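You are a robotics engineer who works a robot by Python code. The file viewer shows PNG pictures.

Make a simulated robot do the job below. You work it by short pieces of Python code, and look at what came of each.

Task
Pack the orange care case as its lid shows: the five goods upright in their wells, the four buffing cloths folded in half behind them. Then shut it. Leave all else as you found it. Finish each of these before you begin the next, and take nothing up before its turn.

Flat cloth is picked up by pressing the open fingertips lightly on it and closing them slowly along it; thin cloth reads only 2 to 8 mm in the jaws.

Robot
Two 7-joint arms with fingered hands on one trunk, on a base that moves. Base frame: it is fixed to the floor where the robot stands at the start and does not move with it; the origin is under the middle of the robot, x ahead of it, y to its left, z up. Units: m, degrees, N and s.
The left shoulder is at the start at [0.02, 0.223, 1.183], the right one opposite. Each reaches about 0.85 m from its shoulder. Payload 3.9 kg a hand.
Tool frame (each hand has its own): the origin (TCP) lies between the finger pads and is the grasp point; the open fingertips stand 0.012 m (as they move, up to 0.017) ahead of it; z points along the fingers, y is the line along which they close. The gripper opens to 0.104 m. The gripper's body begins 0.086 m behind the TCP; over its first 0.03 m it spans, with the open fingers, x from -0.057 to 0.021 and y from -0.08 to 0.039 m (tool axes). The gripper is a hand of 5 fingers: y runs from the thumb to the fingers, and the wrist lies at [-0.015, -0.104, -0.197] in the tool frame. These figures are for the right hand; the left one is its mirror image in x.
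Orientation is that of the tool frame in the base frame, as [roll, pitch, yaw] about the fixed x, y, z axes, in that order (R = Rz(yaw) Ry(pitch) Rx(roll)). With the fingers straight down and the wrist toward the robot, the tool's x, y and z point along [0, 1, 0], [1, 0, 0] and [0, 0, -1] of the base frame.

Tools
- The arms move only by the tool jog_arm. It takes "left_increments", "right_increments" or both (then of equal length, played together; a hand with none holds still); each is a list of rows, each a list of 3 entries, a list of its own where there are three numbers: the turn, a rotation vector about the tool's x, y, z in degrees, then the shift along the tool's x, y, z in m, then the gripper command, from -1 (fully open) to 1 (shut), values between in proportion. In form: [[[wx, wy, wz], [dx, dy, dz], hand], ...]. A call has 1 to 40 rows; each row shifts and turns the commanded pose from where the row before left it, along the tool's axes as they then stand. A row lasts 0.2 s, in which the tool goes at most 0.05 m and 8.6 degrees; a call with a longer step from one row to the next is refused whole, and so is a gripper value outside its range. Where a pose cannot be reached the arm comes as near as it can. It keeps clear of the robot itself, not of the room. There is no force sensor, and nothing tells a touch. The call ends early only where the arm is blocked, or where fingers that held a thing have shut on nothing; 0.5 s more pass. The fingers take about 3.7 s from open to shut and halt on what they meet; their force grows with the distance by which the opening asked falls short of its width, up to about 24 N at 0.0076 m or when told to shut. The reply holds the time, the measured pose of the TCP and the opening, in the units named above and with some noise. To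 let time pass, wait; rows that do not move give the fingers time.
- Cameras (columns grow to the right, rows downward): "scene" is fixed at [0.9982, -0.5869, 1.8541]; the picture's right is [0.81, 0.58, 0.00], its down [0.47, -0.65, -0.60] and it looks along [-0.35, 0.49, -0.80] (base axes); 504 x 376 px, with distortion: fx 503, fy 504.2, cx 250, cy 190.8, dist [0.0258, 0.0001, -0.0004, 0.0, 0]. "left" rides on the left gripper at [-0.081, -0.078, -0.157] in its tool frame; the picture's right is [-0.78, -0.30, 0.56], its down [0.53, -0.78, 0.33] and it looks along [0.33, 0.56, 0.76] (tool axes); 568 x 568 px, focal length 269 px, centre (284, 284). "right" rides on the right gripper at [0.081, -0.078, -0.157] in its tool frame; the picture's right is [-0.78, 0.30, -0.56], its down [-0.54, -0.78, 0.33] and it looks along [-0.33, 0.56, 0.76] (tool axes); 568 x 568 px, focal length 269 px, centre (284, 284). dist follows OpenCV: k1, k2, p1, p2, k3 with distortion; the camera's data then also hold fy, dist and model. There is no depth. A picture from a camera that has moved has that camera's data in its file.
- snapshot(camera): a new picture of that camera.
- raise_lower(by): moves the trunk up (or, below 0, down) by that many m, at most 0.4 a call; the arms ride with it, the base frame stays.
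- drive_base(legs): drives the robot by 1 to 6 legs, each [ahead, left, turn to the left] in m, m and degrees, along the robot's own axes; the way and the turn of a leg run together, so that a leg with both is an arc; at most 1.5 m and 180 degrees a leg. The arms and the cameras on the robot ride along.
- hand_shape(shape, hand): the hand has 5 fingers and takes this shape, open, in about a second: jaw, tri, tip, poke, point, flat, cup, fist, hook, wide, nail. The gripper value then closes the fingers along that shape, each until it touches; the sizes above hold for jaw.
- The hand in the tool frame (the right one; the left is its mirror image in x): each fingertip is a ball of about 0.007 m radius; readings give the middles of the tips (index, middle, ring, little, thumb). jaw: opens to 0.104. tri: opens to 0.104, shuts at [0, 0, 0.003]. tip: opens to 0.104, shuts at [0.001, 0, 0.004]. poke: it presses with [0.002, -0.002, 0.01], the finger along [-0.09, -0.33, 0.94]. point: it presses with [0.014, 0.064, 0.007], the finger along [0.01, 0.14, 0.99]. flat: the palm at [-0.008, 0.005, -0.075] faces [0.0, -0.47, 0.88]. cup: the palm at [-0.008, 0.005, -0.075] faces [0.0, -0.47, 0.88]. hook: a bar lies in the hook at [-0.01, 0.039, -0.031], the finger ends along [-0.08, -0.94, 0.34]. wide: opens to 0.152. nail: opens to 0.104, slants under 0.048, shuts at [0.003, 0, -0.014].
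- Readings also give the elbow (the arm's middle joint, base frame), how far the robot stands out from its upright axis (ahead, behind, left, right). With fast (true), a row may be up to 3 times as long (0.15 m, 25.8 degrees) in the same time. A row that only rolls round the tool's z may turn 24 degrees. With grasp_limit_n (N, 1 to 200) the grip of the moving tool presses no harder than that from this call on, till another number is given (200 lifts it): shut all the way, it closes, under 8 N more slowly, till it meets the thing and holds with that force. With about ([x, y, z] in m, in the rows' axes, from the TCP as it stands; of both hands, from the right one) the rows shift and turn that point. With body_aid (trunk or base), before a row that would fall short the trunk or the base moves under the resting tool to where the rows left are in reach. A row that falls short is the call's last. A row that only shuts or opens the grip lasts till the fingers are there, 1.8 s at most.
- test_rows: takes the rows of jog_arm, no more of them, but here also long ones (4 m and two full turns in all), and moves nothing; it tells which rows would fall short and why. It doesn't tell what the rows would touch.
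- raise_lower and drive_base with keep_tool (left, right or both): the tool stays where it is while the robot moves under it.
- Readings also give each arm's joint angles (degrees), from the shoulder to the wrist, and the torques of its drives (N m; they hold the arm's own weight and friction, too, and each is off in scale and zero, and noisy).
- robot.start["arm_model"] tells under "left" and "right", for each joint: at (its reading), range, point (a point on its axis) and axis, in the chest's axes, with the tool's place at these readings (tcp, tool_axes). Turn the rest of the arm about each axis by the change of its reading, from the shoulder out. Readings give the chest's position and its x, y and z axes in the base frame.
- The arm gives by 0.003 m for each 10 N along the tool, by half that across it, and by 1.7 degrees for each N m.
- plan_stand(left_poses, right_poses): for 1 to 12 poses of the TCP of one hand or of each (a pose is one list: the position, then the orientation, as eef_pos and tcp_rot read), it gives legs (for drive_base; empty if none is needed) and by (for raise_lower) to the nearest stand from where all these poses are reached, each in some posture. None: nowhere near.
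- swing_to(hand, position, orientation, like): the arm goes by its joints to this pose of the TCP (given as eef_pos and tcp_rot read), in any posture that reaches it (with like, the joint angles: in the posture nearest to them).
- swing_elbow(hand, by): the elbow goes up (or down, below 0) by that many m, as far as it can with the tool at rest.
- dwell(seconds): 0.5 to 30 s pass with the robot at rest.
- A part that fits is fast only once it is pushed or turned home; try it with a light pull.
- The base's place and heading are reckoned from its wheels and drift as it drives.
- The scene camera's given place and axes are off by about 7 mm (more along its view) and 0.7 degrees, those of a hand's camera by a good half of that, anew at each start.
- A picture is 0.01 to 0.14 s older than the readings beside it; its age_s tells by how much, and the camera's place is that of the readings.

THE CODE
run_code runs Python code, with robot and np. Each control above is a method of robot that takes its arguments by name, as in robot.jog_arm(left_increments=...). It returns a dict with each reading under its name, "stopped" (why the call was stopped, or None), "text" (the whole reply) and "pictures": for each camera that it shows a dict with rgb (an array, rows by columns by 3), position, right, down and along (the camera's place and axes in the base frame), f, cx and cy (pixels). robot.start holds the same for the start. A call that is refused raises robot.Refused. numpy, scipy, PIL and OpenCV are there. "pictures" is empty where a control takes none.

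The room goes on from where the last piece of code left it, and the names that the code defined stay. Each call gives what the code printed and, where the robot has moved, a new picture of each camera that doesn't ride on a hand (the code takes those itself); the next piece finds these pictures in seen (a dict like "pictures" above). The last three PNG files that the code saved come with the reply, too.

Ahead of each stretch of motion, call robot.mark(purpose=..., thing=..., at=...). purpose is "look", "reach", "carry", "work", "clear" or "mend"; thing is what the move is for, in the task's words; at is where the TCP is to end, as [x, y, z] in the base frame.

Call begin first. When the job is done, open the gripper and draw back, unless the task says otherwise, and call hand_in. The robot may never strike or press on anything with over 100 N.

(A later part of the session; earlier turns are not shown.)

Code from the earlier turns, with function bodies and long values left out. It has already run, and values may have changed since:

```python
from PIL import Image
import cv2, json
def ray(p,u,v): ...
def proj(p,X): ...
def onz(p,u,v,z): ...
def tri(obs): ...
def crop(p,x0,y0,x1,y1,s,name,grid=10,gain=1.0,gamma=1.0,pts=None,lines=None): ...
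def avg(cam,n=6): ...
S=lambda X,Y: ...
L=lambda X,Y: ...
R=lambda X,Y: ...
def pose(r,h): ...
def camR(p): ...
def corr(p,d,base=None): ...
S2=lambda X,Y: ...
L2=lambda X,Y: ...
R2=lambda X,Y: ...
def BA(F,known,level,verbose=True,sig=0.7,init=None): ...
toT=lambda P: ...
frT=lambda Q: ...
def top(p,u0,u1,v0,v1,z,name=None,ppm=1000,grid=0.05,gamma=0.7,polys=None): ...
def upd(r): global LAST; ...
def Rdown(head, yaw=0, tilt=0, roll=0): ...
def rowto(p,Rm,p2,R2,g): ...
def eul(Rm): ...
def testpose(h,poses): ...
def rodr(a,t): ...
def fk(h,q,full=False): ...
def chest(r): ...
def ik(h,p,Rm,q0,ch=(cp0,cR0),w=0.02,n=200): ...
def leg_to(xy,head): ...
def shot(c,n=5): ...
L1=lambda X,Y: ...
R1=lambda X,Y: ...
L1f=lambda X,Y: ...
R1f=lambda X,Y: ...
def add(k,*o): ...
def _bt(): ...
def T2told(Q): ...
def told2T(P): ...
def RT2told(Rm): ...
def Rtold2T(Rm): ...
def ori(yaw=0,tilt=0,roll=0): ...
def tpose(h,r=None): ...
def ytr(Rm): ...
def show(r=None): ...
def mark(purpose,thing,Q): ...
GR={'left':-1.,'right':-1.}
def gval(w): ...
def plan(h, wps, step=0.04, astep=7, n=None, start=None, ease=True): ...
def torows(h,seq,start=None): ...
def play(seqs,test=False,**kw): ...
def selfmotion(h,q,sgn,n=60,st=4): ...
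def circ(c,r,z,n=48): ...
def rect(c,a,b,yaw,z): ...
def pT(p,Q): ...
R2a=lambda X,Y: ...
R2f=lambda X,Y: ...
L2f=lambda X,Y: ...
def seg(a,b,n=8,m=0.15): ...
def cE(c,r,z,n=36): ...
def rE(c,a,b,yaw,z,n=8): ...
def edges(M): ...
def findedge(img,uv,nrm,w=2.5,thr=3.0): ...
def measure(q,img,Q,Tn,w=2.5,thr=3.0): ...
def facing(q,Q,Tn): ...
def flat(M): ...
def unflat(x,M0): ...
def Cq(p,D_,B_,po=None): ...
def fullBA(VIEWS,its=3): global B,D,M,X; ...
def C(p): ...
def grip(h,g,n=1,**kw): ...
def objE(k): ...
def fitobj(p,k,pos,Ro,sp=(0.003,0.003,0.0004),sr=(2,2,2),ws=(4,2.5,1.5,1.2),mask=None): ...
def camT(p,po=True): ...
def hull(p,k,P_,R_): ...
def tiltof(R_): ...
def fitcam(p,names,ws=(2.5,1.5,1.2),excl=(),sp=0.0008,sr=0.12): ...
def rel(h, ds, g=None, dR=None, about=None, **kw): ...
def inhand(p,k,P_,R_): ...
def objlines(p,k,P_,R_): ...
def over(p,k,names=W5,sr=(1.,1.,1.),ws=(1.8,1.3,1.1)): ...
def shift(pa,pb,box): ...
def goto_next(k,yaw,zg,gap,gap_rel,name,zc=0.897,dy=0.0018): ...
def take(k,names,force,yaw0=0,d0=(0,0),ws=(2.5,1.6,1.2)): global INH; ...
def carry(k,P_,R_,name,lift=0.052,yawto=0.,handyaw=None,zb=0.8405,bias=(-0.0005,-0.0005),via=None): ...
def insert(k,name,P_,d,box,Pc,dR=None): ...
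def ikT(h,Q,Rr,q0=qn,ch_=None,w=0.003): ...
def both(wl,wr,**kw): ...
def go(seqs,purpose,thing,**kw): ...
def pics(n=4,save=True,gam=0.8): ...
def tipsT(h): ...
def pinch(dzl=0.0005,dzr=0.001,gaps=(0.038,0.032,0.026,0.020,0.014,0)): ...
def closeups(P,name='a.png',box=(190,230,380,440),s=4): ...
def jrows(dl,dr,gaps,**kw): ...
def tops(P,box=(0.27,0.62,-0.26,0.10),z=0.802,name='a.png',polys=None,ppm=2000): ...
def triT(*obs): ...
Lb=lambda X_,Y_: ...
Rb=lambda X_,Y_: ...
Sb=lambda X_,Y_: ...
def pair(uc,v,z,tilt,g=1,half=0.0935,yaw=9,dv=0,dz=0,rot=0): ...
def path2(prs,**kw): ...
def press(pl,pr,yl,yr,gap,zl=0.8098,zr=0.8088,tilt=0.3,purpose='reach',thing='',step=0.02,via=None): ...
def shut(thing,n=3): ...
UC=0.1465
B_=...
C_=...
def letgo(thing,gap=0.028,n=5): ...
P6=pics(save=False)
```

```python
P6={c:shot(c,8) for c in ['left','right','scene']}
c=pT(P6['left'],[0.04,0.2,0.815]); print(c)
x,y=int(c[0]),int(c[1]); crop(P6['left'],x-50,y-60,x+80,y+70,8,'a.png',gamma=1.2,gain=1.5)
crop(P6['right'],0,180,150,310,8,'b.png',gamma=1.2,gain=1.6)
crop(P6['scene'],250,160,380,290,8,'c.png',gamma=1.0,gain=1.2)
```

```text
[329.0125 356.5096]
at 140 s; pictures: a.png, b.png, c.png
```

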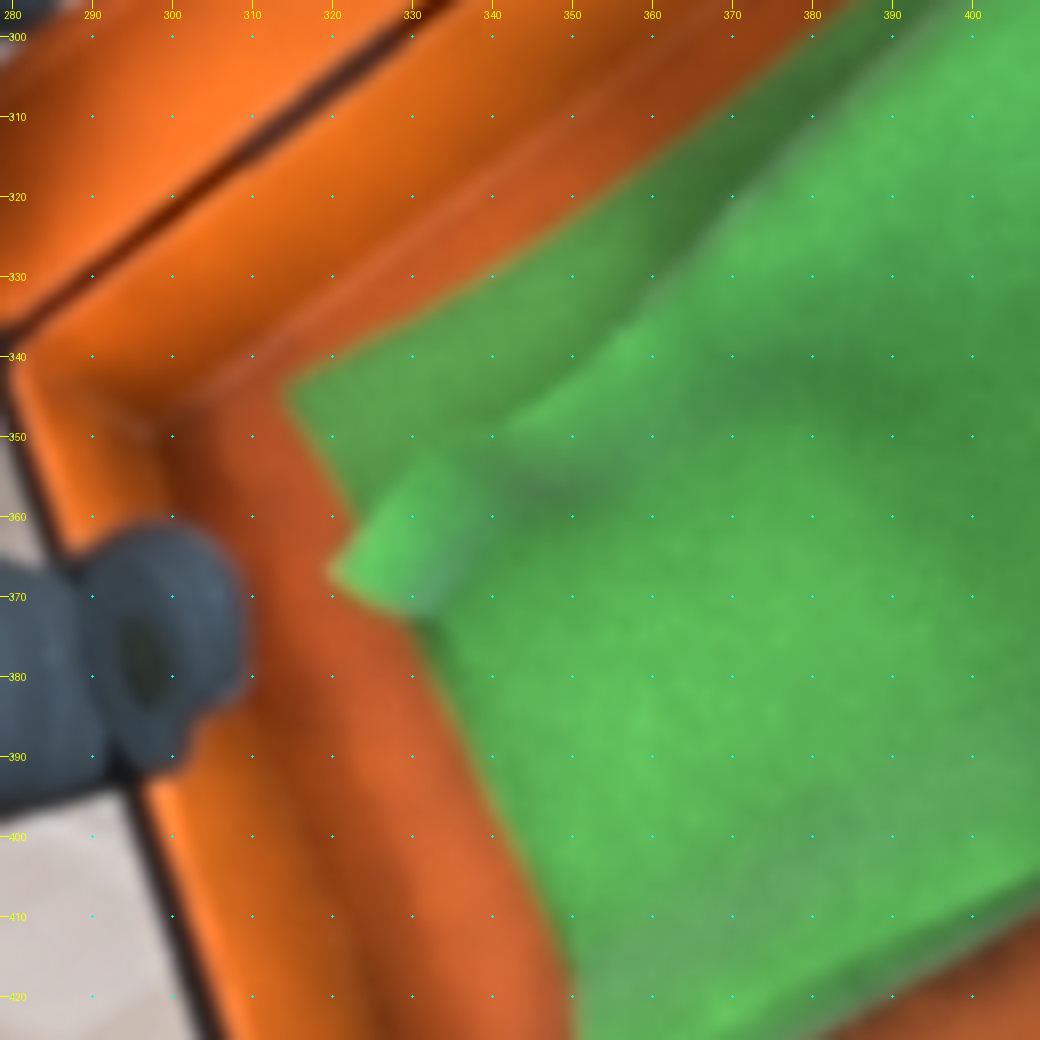

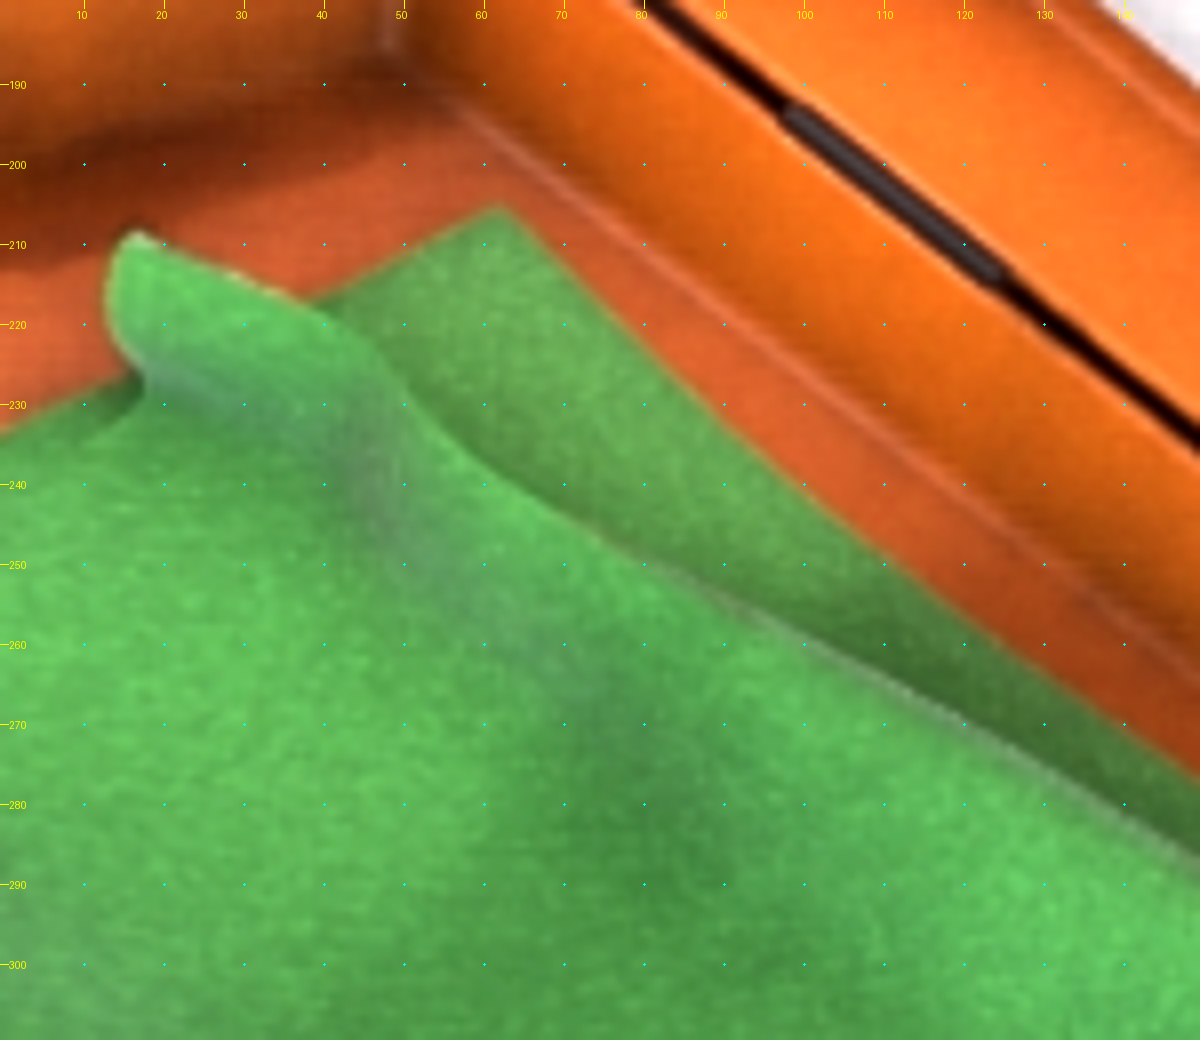

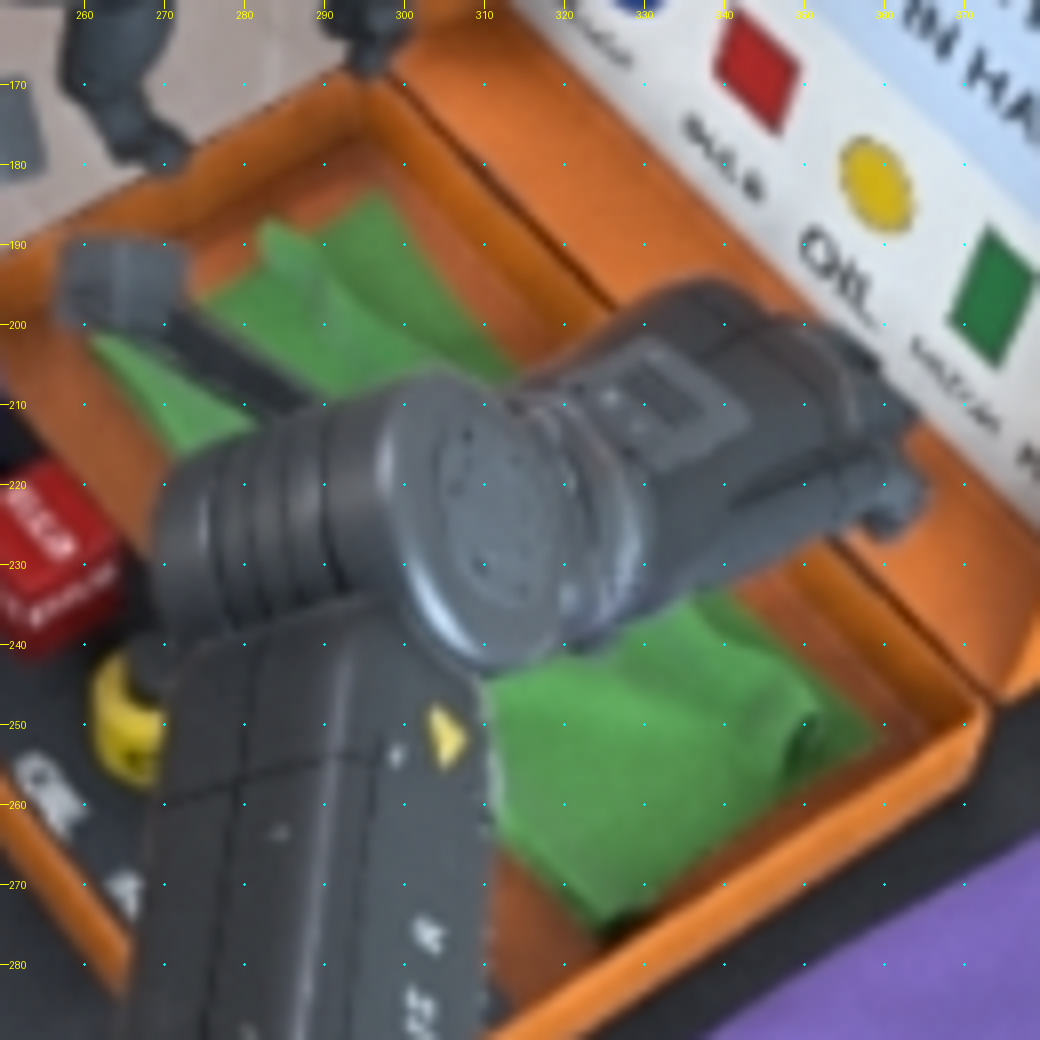

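```python
show()
P=pics(4,False)
S=shot('scene',4)
top(S,-0.05,0.9,-0.28,0.4,0.803,'s_top.png',1100)
tops(P,(-0.03,0.33,-0.02,0.28),0.81,'tt.png')
```

```text
left [0.0541 0.1598 0.9349] ytr [-8.86 14.5   0.  ] gap 0.049 q [77.5, 27.5, -80.8, 75.5, 37.7, -52.2, 54.0]
right [0.2424 0.1596 0.9351] ytr [ 8.84 13.8  -0.1 ] gap 0.049 q [79.4, 22.0, -83.2, 70.7, 40.3, -50.7, 52.4]
t 140.0 stopped None {"left joints allow a turn about the tool's z of": [80.0, -90.0], "right joints allow a turn about the tool's z of": [80.0, -70.0]}
at 140 s; pictures: s_top.png, tt.png
```

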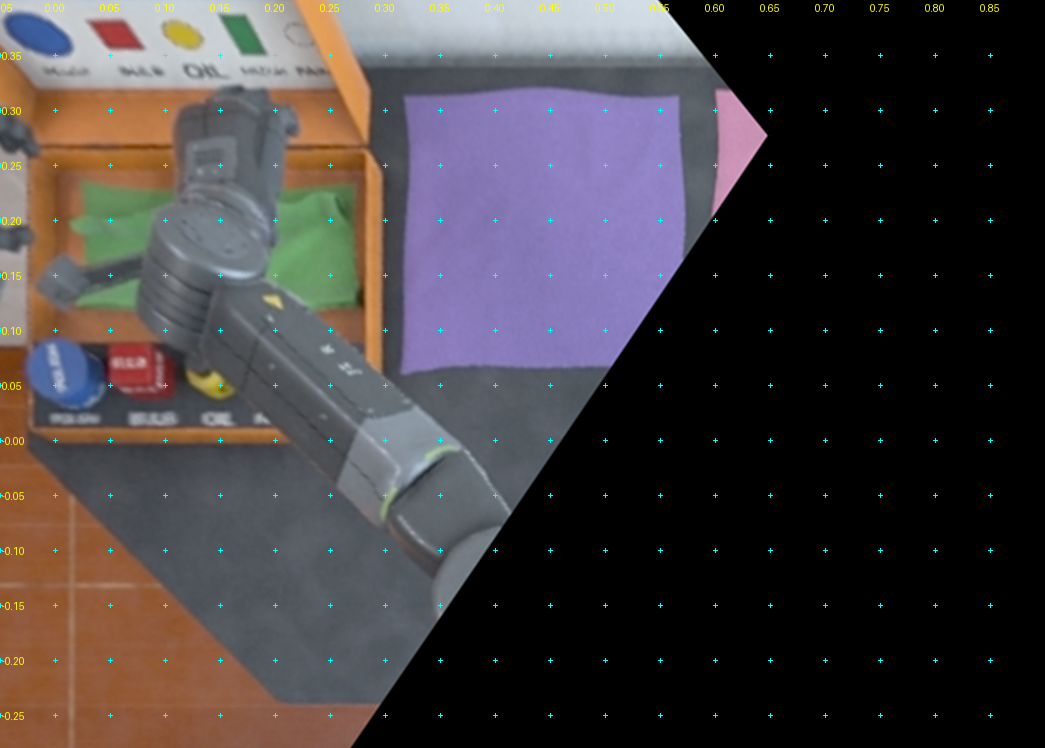

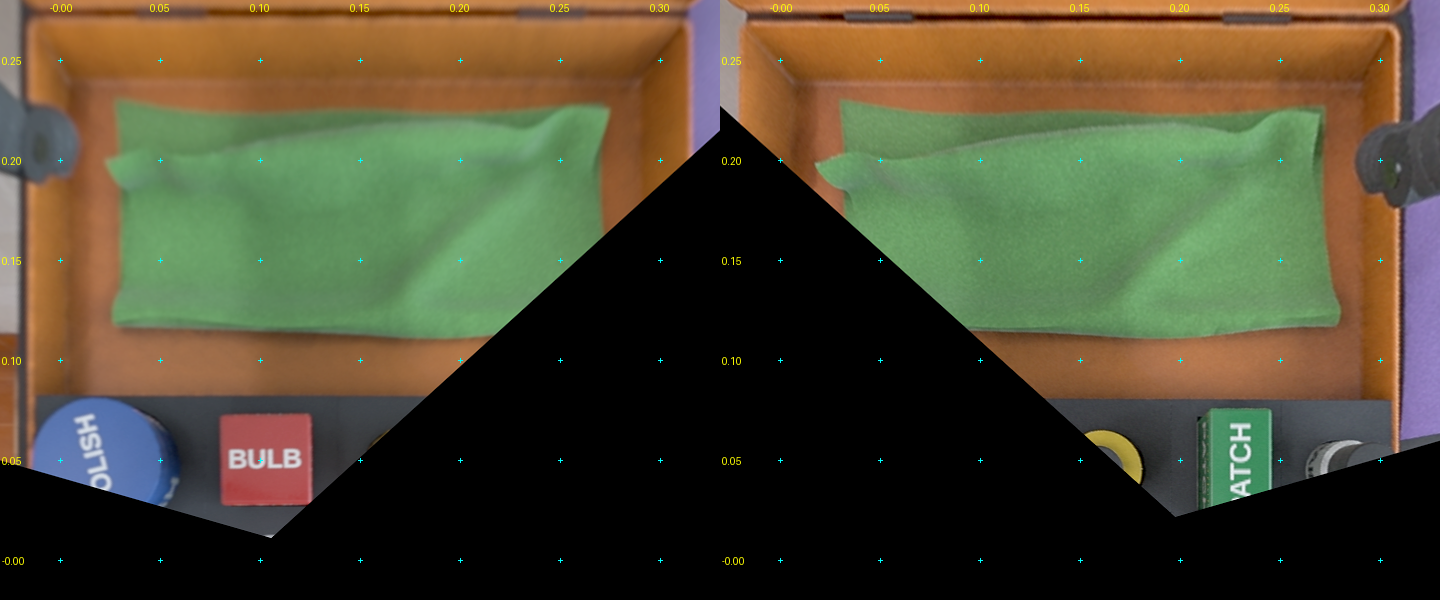

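```python
P=pics(8,False); S=shot('scene',8)
for h in ['left','right']:
    print(h,toT(C(P[h])['position']).round(3),[pT(P[h],q).round(0) for q in ([0.03,0.2,0.815],[0.265,0.21,0.815])])
ims=[]
for q in ([0.04,0.2,0.815],[0.255,0.21,0.815]):
    row=[]
    for p in (P['left'],P['right'],S):
        x,y=np.ravel(pT(p,q)).astype(int); w=45 if p is not S else 30
        a=cv2.resize(p['rgb'][max(y-w,0):y+w,max(x-w,0):x+w],(480,480),interpolation=cv2.INTER_CUBIC)
        a=a.astype(float); a=np.clip((a-30)/(190-30),0,1)*255
        row.append(a.astype(np.uint8)); print(x,y,w)
    ims.append(np.hstack(row))
Image.fromarray(np.vstack(ims)).save('a.png')
```

```text
left [0.119 0.028 1.068] [array([322., 362.]), array([507., 216.])]
right [0.182 0.041 1.066] [array([ 32., 214.]), array([241., 357.])]
329 356 45
42 221 45
290 190 30
497 222 45
234 351 45
348 248 30
at 140 s; pictures: a.png
```

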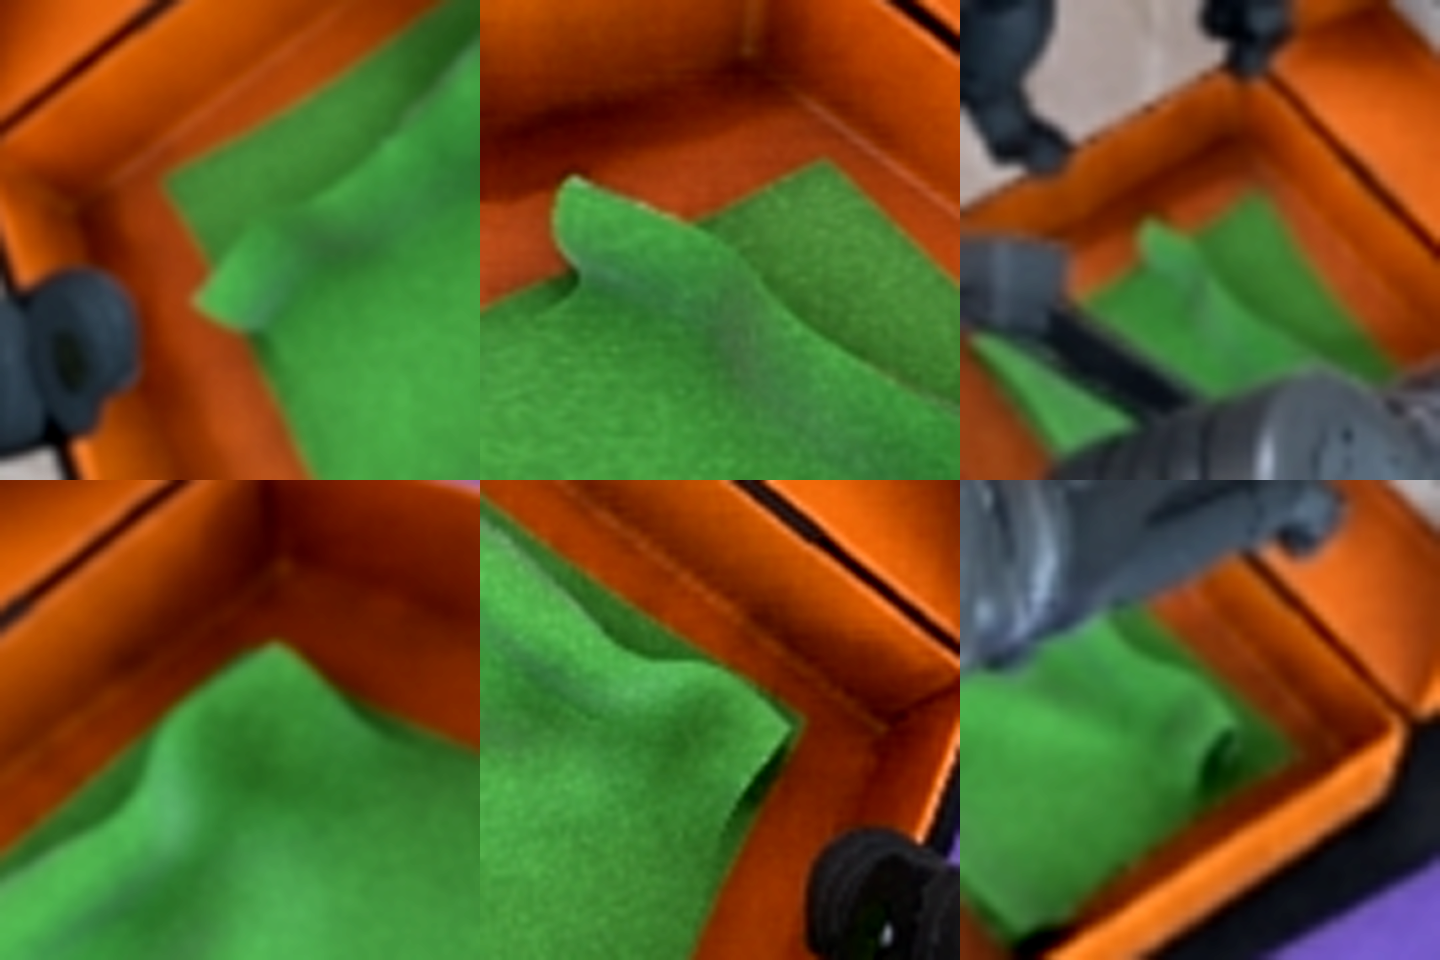

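```python
print(triT((P['left'],320.6,366.8),(P['right'],16.2,209.3),(S,283.3,187)))
print(triT((P['left'],503.1,206.9),(P['right'],246.6,353.3),(S,350.6,248.1)))
print(triT((P['left'],284+285/480*90-.5,311+225/480*90-.5),(P['right'],(715-480)/480*87-.5,176+235/480*90-.5)))
print(triT((P['left'],452+170/480*90-.5,177+(715-480)/480*90-.5),(P['right'],189+(705-480)/480*90-.5,306+(662-480)/480*90-.5)))
tops(P,(-0.03,0.33,0.08,0.28),0.825,'tt.png')
for h in ['left','right']: print(tipsT(h)-tpose(h)[0])
```

```text
(array([0.0324, 0.1835, 0.8331]), [array([0. , 0.1]), array([-0.3, -0.6]), array([0.1, 0.1])])
(array([0.2627, 0.2078, 0.8303]), [array([2.2, 0.5]), array([-0.1, -1. ]), array([ 0.3, -0.2])])
(array([0.0594, 0.1763, 0.8505]), [array([-1.3, -1.5]), array([-1.8,  1.8])])
(array([0.2387, 0.2036, 0.8384]), [array([0.7, 0.4]), array([ 0.3, -0.6])])
[[ 0.0114  0.0302  0.0037]
 [-0.0064  0.0339  0.0041]
 [-0.0222  0.0358  0.0082]
 [-0.0379  0.0363  0.0196]
 [-0.0047 -0.0301 -0.0122]]
[[-0.011   0.031   0.0036]
 [ 0.0065  0.0331  0.0033]
 [ 0.0223  0.036   0.0068]
 [ 0.0378  0.0371  0.0206]
 [ 0.0061 -0.0292 -0.0099]]
at 140 s; pictures: tt.png
```

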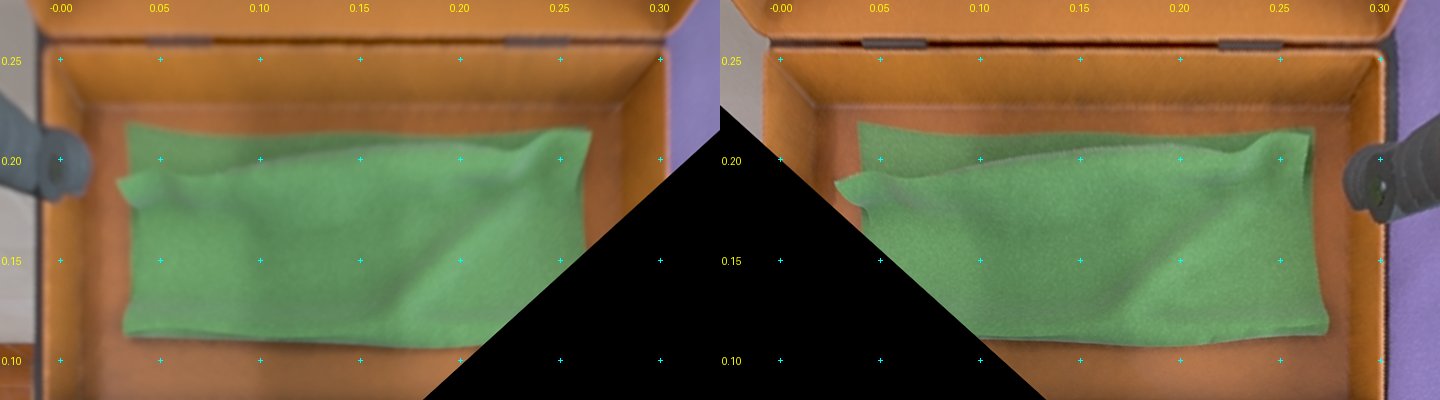

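```python
g=gval(0.036)
wl=[([0.054,0.181,0.862],ori(-9,10),g),([0.054,0.183,0.829],ori(-9,10),g)]
wr=[([0.242,0.198,0.862],ori(9,10),g),([0.242,0.201,0.828],ori(9,10),g)]
go(both(wl,wr,step=0.02),'mend','green cloth')
mark('mend','green cloth',tpose('right')[0]); rows=[[[0,0,0],[0,0,0],1]]*2
r=upd(robot.jog_arm(left_increments=rows,right_increments=rows)); GR['left']=GR['right']=1.; show()
wl=[([0.053,0.198,0.850],ori(-9,16),1),([0.053,0.224,0.858],ori(-9,21),1)]
wr=[([0.242,0.210,0.843],ori(9,16),1),([0.242,0.225,0.849],ori(9,21),1)]
go(both(wl,wr,step=0.012),'mend','green cloth')
import time; time.sleep(1.0)
def corners(P,S,qs,name='a.png',w=55):
    ims=[]
    for q in qs:
        row=[]
        for p in (P['left'],P['right'],S):
            x,y=np.ravel(pT(p,q)).astype(int); ww=w if p is not S else int(w*0.7)
            a=np.array(Image.fromarray(p['rgb']).crop((x-ww,y-ww,x+ww,y+ww)).resize((480,480),Image.BICUBIC)).astype(float)
            row.append((np.clip((a-20)/(210-20),0,1)**0.9*255).astype(np.uint8))
        ims.append(np.hstack(row))
    Image.fromarray(np.vstack(ims)).save(name)
P=pics(5,False); S=shot('scene',5)
corners(P,S,([0.045,0.21,0.83],[0.255,0.21,0.83]))
tops(P,(-0.03,0.33,0.06,0.28),0.81,'tt.png')
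```

```text
left [0.0541 0.1826 0.8289] ytr [-8.86  9.9  -0.2 ] gap 0.0374 q [71.0, 18.1, -83.0, 53.7, 40.9, -40.2, 46.7]
right [0.241  0.2012 0.8279] ytr [ 9.14 10.    0.  ] gap 0.0364 q [72.4, 7.0, -82.5, 37.0, 48.5, -34.9, 35.3]
t 142.3 stopped None {"left joints allow a turn about the tool's z of": [10.0, -60.0], "right joints allow a turn about the tool's z of": [40.0, -10.0]}
left [0.0543 0.1825 0.8286] ytr [-8.86  9.9  -0.2 ] gap 0.0 q [71.0, 18.1, -83.0, 53.7, 40.9, -40.1, 46.7]
right [0.2411 0.2016 0.8275] ytr [ 9.04 10.    0.  ] gap 0.0 q [72.4, 6.9, -82.5, 36.7, 48.6, -34.8, 35.1]
t 145.2 stopped None {"left joints allow a turn about the tool's z of": [10.0, -60.0], "right joints allow a turn about the tool's z of": [40.0, -10.0]}
left [0.0529 0.2242 0.8581] ytr [-9.16 20.7   0.1 ] gap 0.0 q [70.7, 16.6, -80.4, 49.3, 28.9, -31.5, 52.7]
right [0.2425 0.2247 0.849 ] ytr [ 9.04 20.8   0.  ] gap 0.0 q [72.0, 9.3, -84.2, 40.5, 32.4, -27.1, 51.2]
t 146.9 stopped None {"left joints allow a turn about the tool's z of": [10.0, -60.0], "right joints allow a turn about the tool's z of": [50.0, -10.0]}
at 147 s; pictures: scene, a.png, tt.png
```

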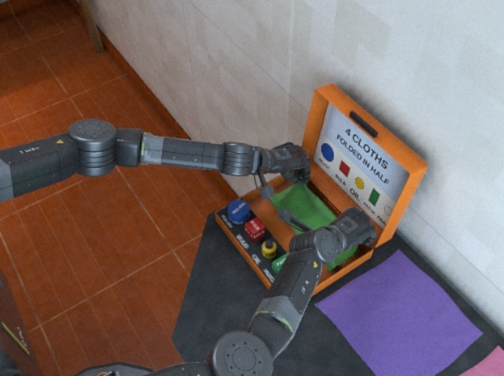

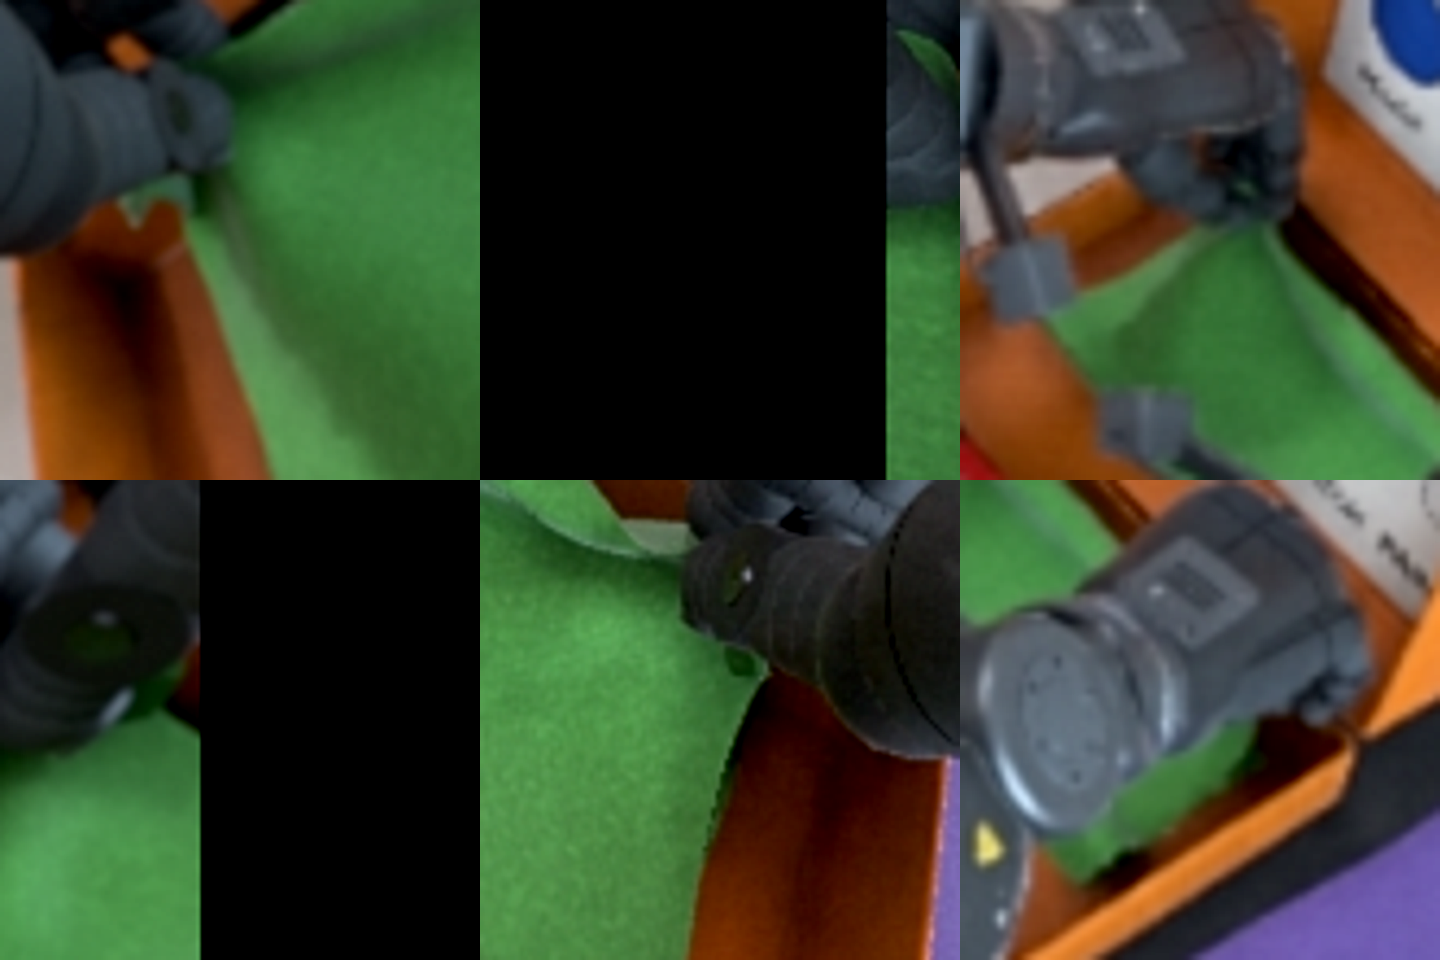

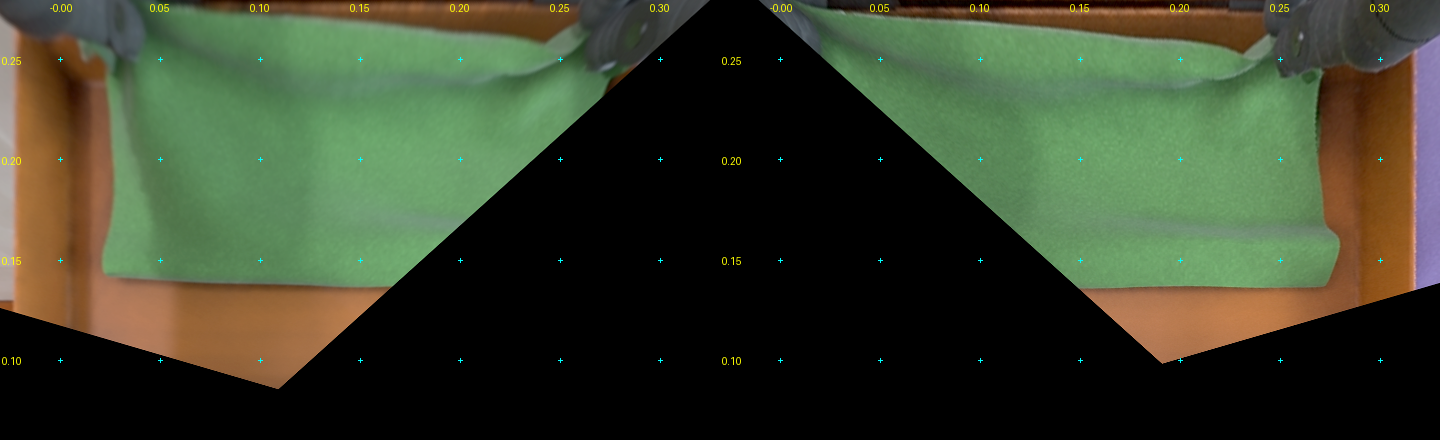

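```python
S=shot('scene',10); P=pics(8,True)
top(S,-0.03,0.33,0.06,0.28,0.806,'a.png',3500,gamma=0.55,grid=0.02)
```

```text
at 147 s; pictures: left.png, right.png, a.png
```

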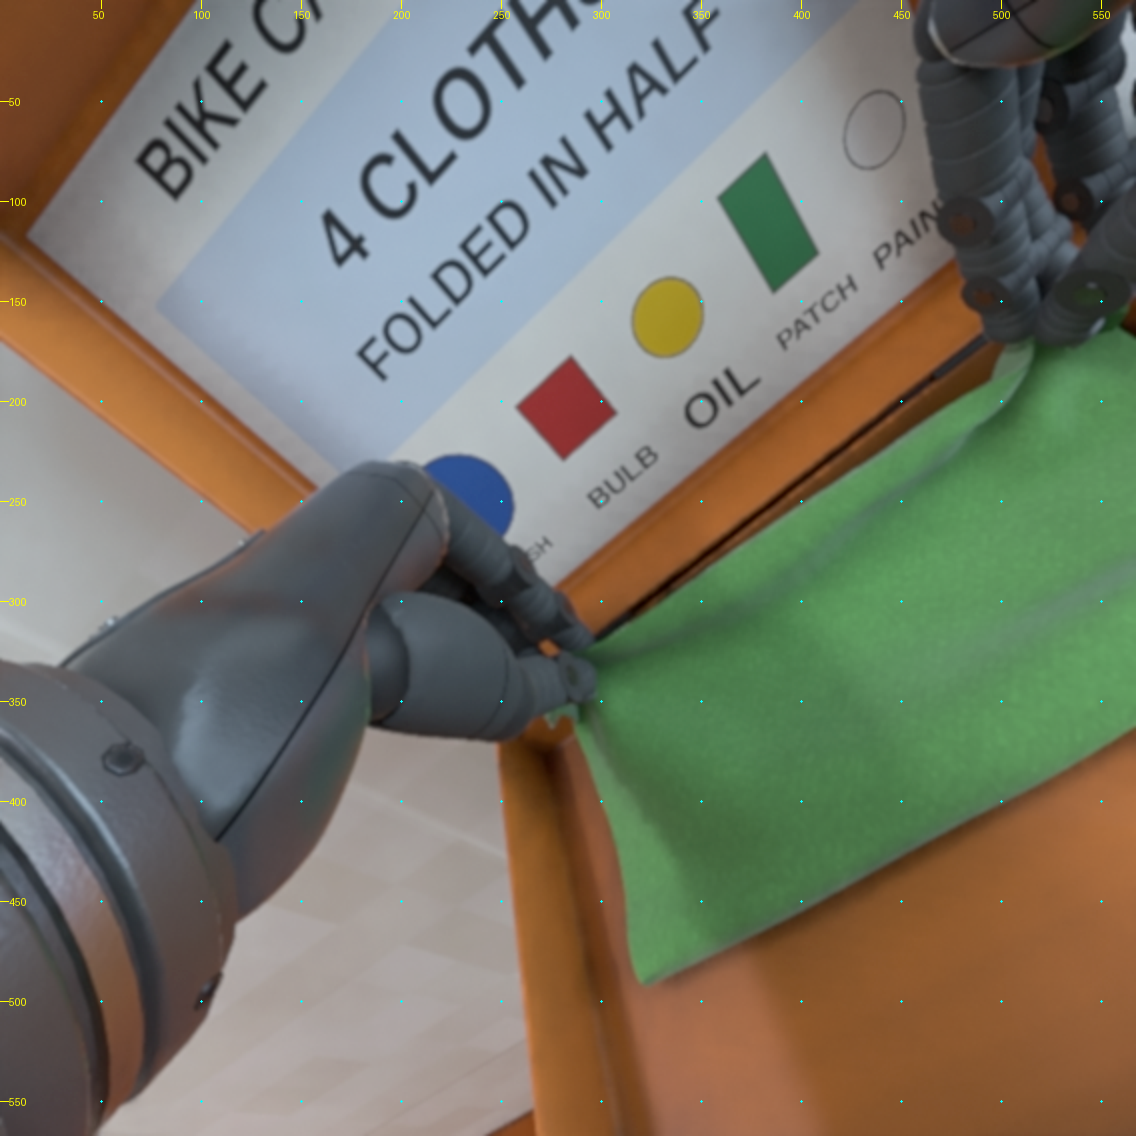

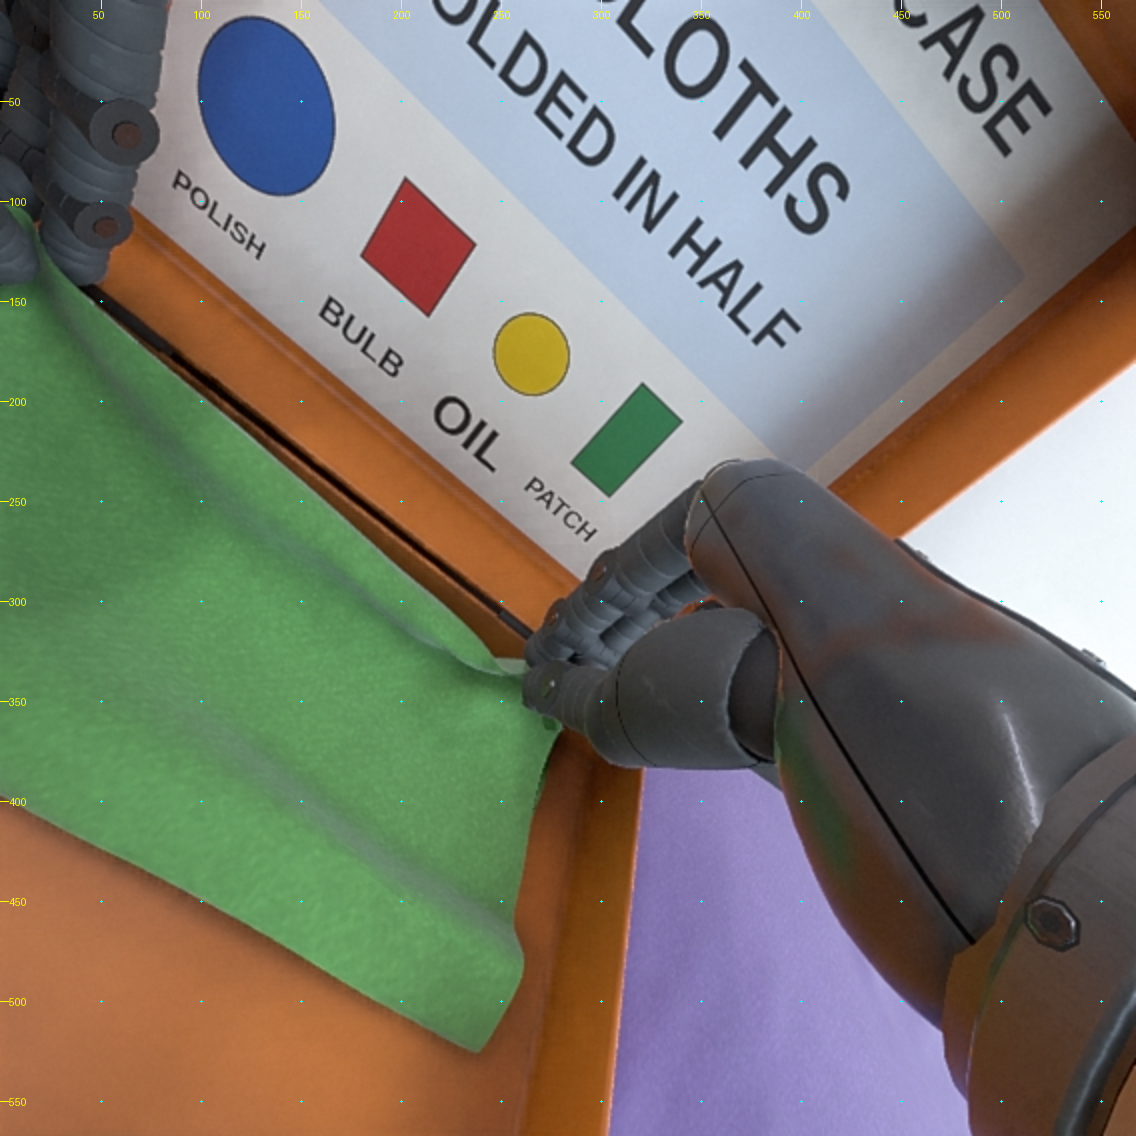

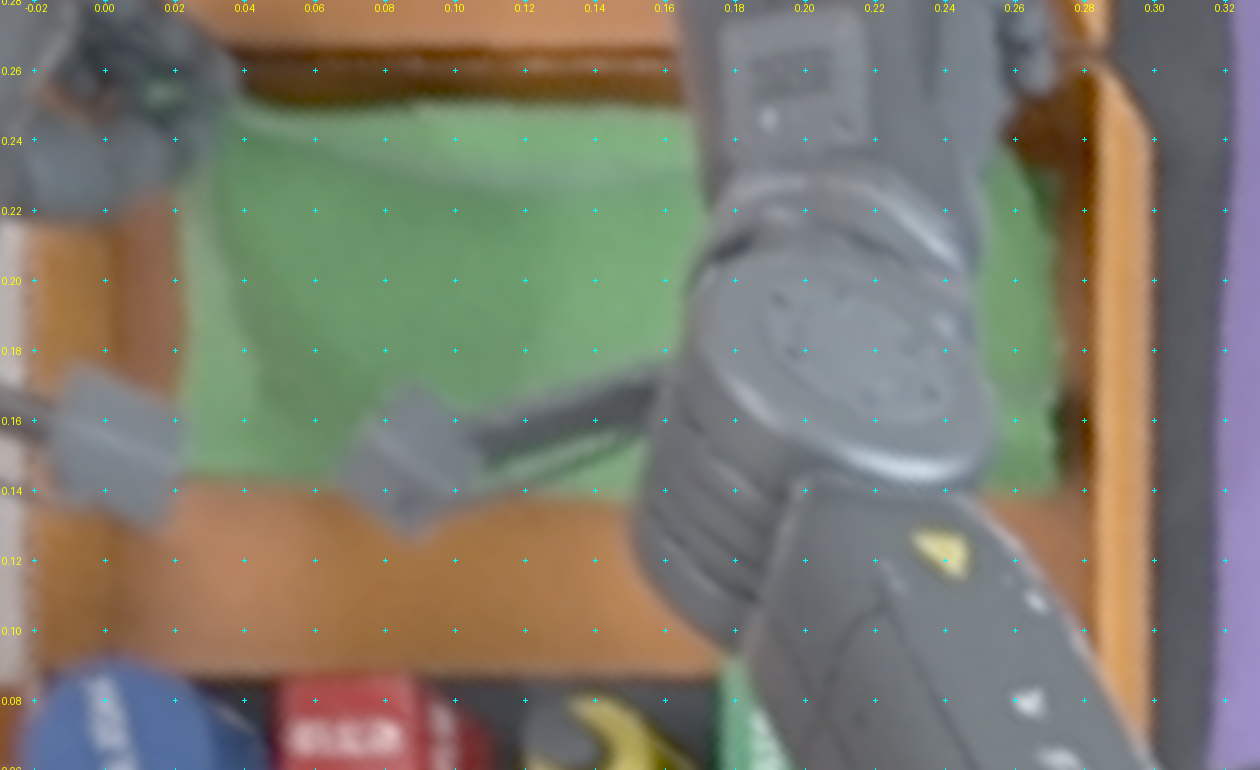

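```python
wl=[([0.053,0.222,0.845],ori(-9,21),1),([0.053,0.208,0.831],ori(-9,19),1),([0.053,0.194,0.8215],ori(-9,16),1)]
wr=[([0.242,0.223,0.839],ori(9,21),1),([0.242,0.211,0.828],ori(9,19),1),([0.242,0.199,0.8205],ori(9,16),1)]
go(both(wl,wr,step=0.008),'mend','green cloth')
time.sleep(0.5)
P=pics(5,False); S=shot('scene',5)
tops(P,(-0.03,0.33,0.06,0.28),0.81,'tt.png')
top(S,-0.03,0.33,0.06,0.28,0.806,'a.png',3500,gamma=0.55,grid=0.02)
```

```text
left [0.0531 0.1932 0.8219] ytr [-9.16 16.    0.  ] gap 0.0 q [68.5, 18.4, -82.7, 53.5, 30.3, -34.5, 54.2]
right [0.2418 0.1996 0.8206] ytr [ 8.94 16.2   0.2 ] gap 0.0 q [69.9, 10.7, -84.5, 44.1, 34.6, -30.7, 50.0]
t 149.6 stopped None {"left joints allow a turn about the tool's z of": [10.0, -60.0], "right joints allow a turn about the tool's z of": [50.0, -10.0]}
at 150 s; pictures: scene, tt.png, a.png
```

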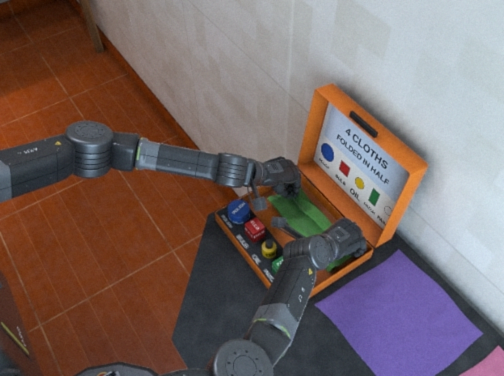

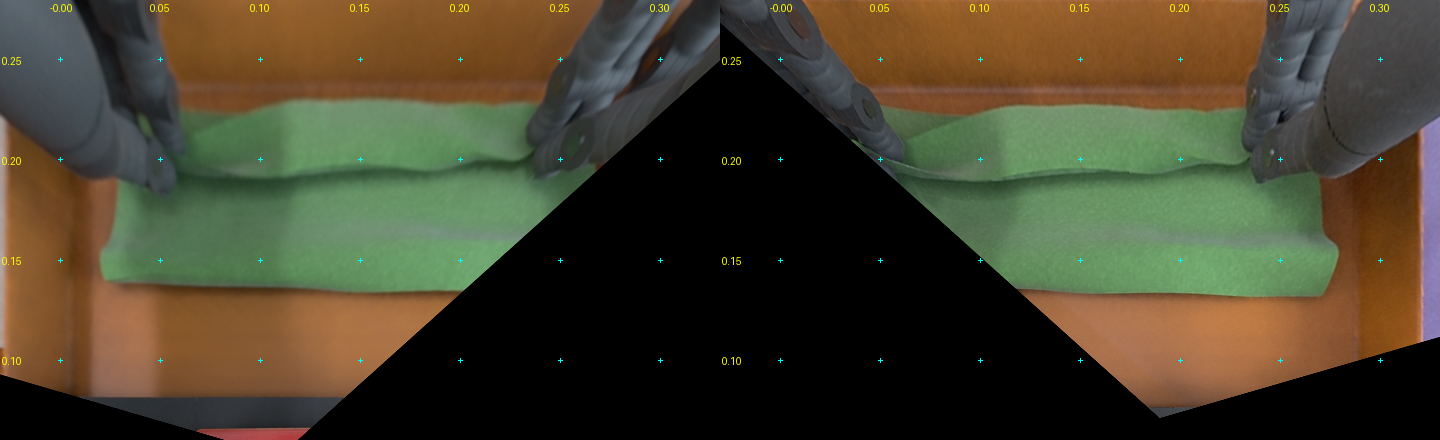

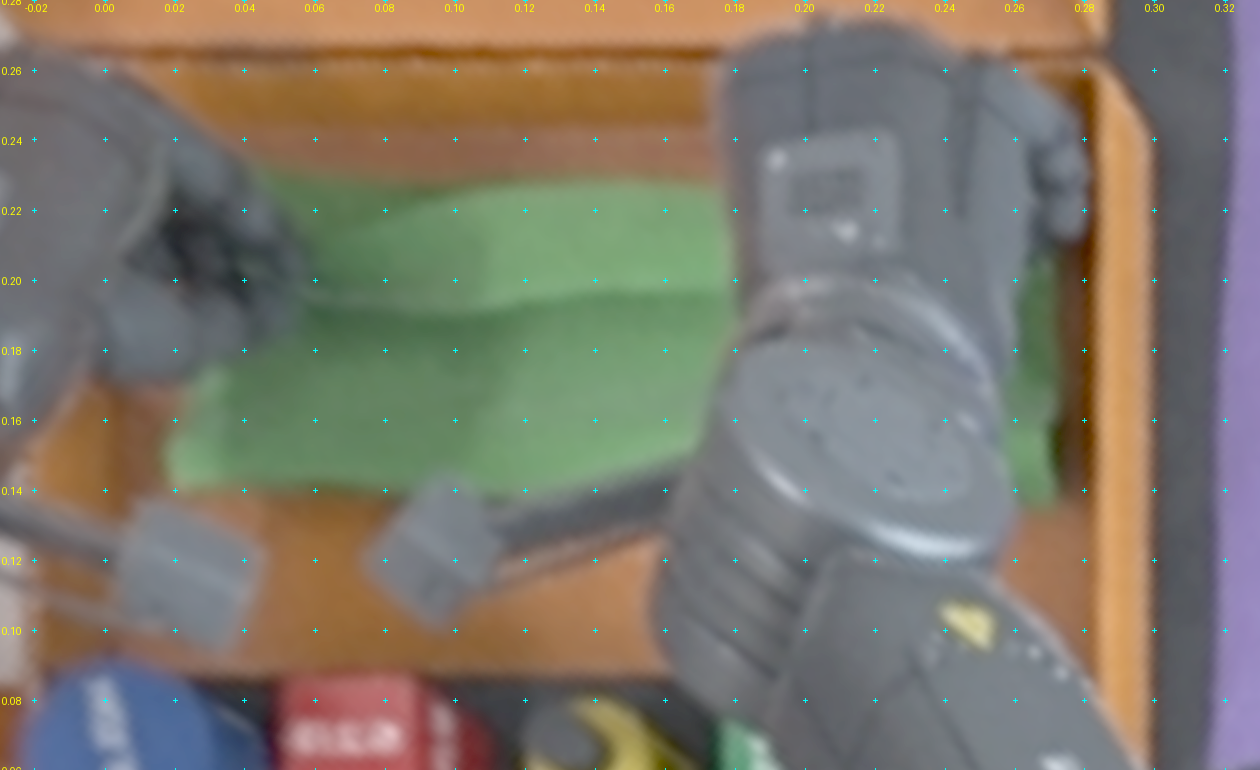

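```python
n=13; sq={'left':[],'right':[]}
for h,u,v0,dv,gap,y,z in [('left',0.053,0.194,-0.0175,0.075,-9,0.8178),('right',0.242,0.199,-0.021,0.048,9,0.8168)]:
    sq[h].append((np.array([u,v0-0.001,z+0.001]),ori(y,11),1))
    sq[h].append((np.array([u,v0-0.002,z]),ori(y,7),gval(0.006)))
    for i in range(1,n+1):
        f=i/n
        sq[h].append((np.array([u,v0-0.002+(dv+0.002)*f,z]),ori(y,max(2.0,6-8*f)),gval(0.006+(gap-0.006)*f)))
print(play(sq,test=True))
```

```text
every row is in reach
left fingertips at the last pose, as now bent (base frame): [[0.605, 0.072, 0.813], [0.587, 0.075, 0.813], [0.573, 0.081, 0.817], [0.561, 0.09, 0.83], [0.595, 0.063, 0.813]]
right fingertips at the last pose, as now bent (base frame): [[0.772, 0.013, 0.812], [0.785, 0.005, 0.813], [0.803, 0.0, 0.816], [0.819, 0.0, 0.83], [0.773, 0.001, 0.813]]
at 150 s; pictures: scene
```

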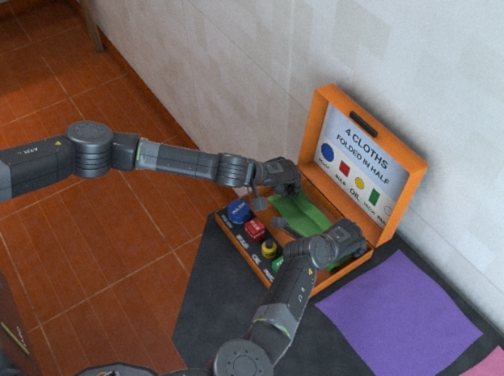

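```python
r=go(sq,'mend','green cloth')
print(tipsT('left')[[0,1,2,4]],tipsT('right')[[0,1,2,4]])
time.sleep(0.5)
P=pics(5,False); S=shot('scene',5)
tops(P,(-0.03,0.33,0.06,0.28),0.81,'tt.png')
top(S,-0.03,0.33,0.06,0.28,0.806,'a.png',3500,gamma=0.55,grid=0.02)
```

```text
left [0.0532 0.1771 0.8174] ytr [-8.86  2.2   0.1 ] gap 0.0766 q [72.4, 13.9, -82.7, 45.0, 52.7, -43.8, 35.4]
right [0.2424 0.1786 0.8167] ytr [ 9.14  2.1  -0.2 ] gap 0.0473 q [73.2, 6.3, -83.1, 36.0, 56.3, -41.8, 29.5]
t 153.0 stopped None {"left joints allow a turn about the tool's z of": [20.0, -50.0], "right joints allow a turn about the tool's z of": [40.0, -10.0]}
[[0.0658 0.22   0.8157]
 [0.0494 0.2218 0.8146]
 [0.0321 0.2249 0.8191]
 [0.0474 0.1281 0.8123]] [[0.2315 0.2085 0.814 ]
 [0.2481 0.2104 0.8136]
 [0.2654 0.2145 0.8186]
 [0.2489 0.1475 0.813 ]]
at 153 s; pictures: scene, tt.png, a.png
```

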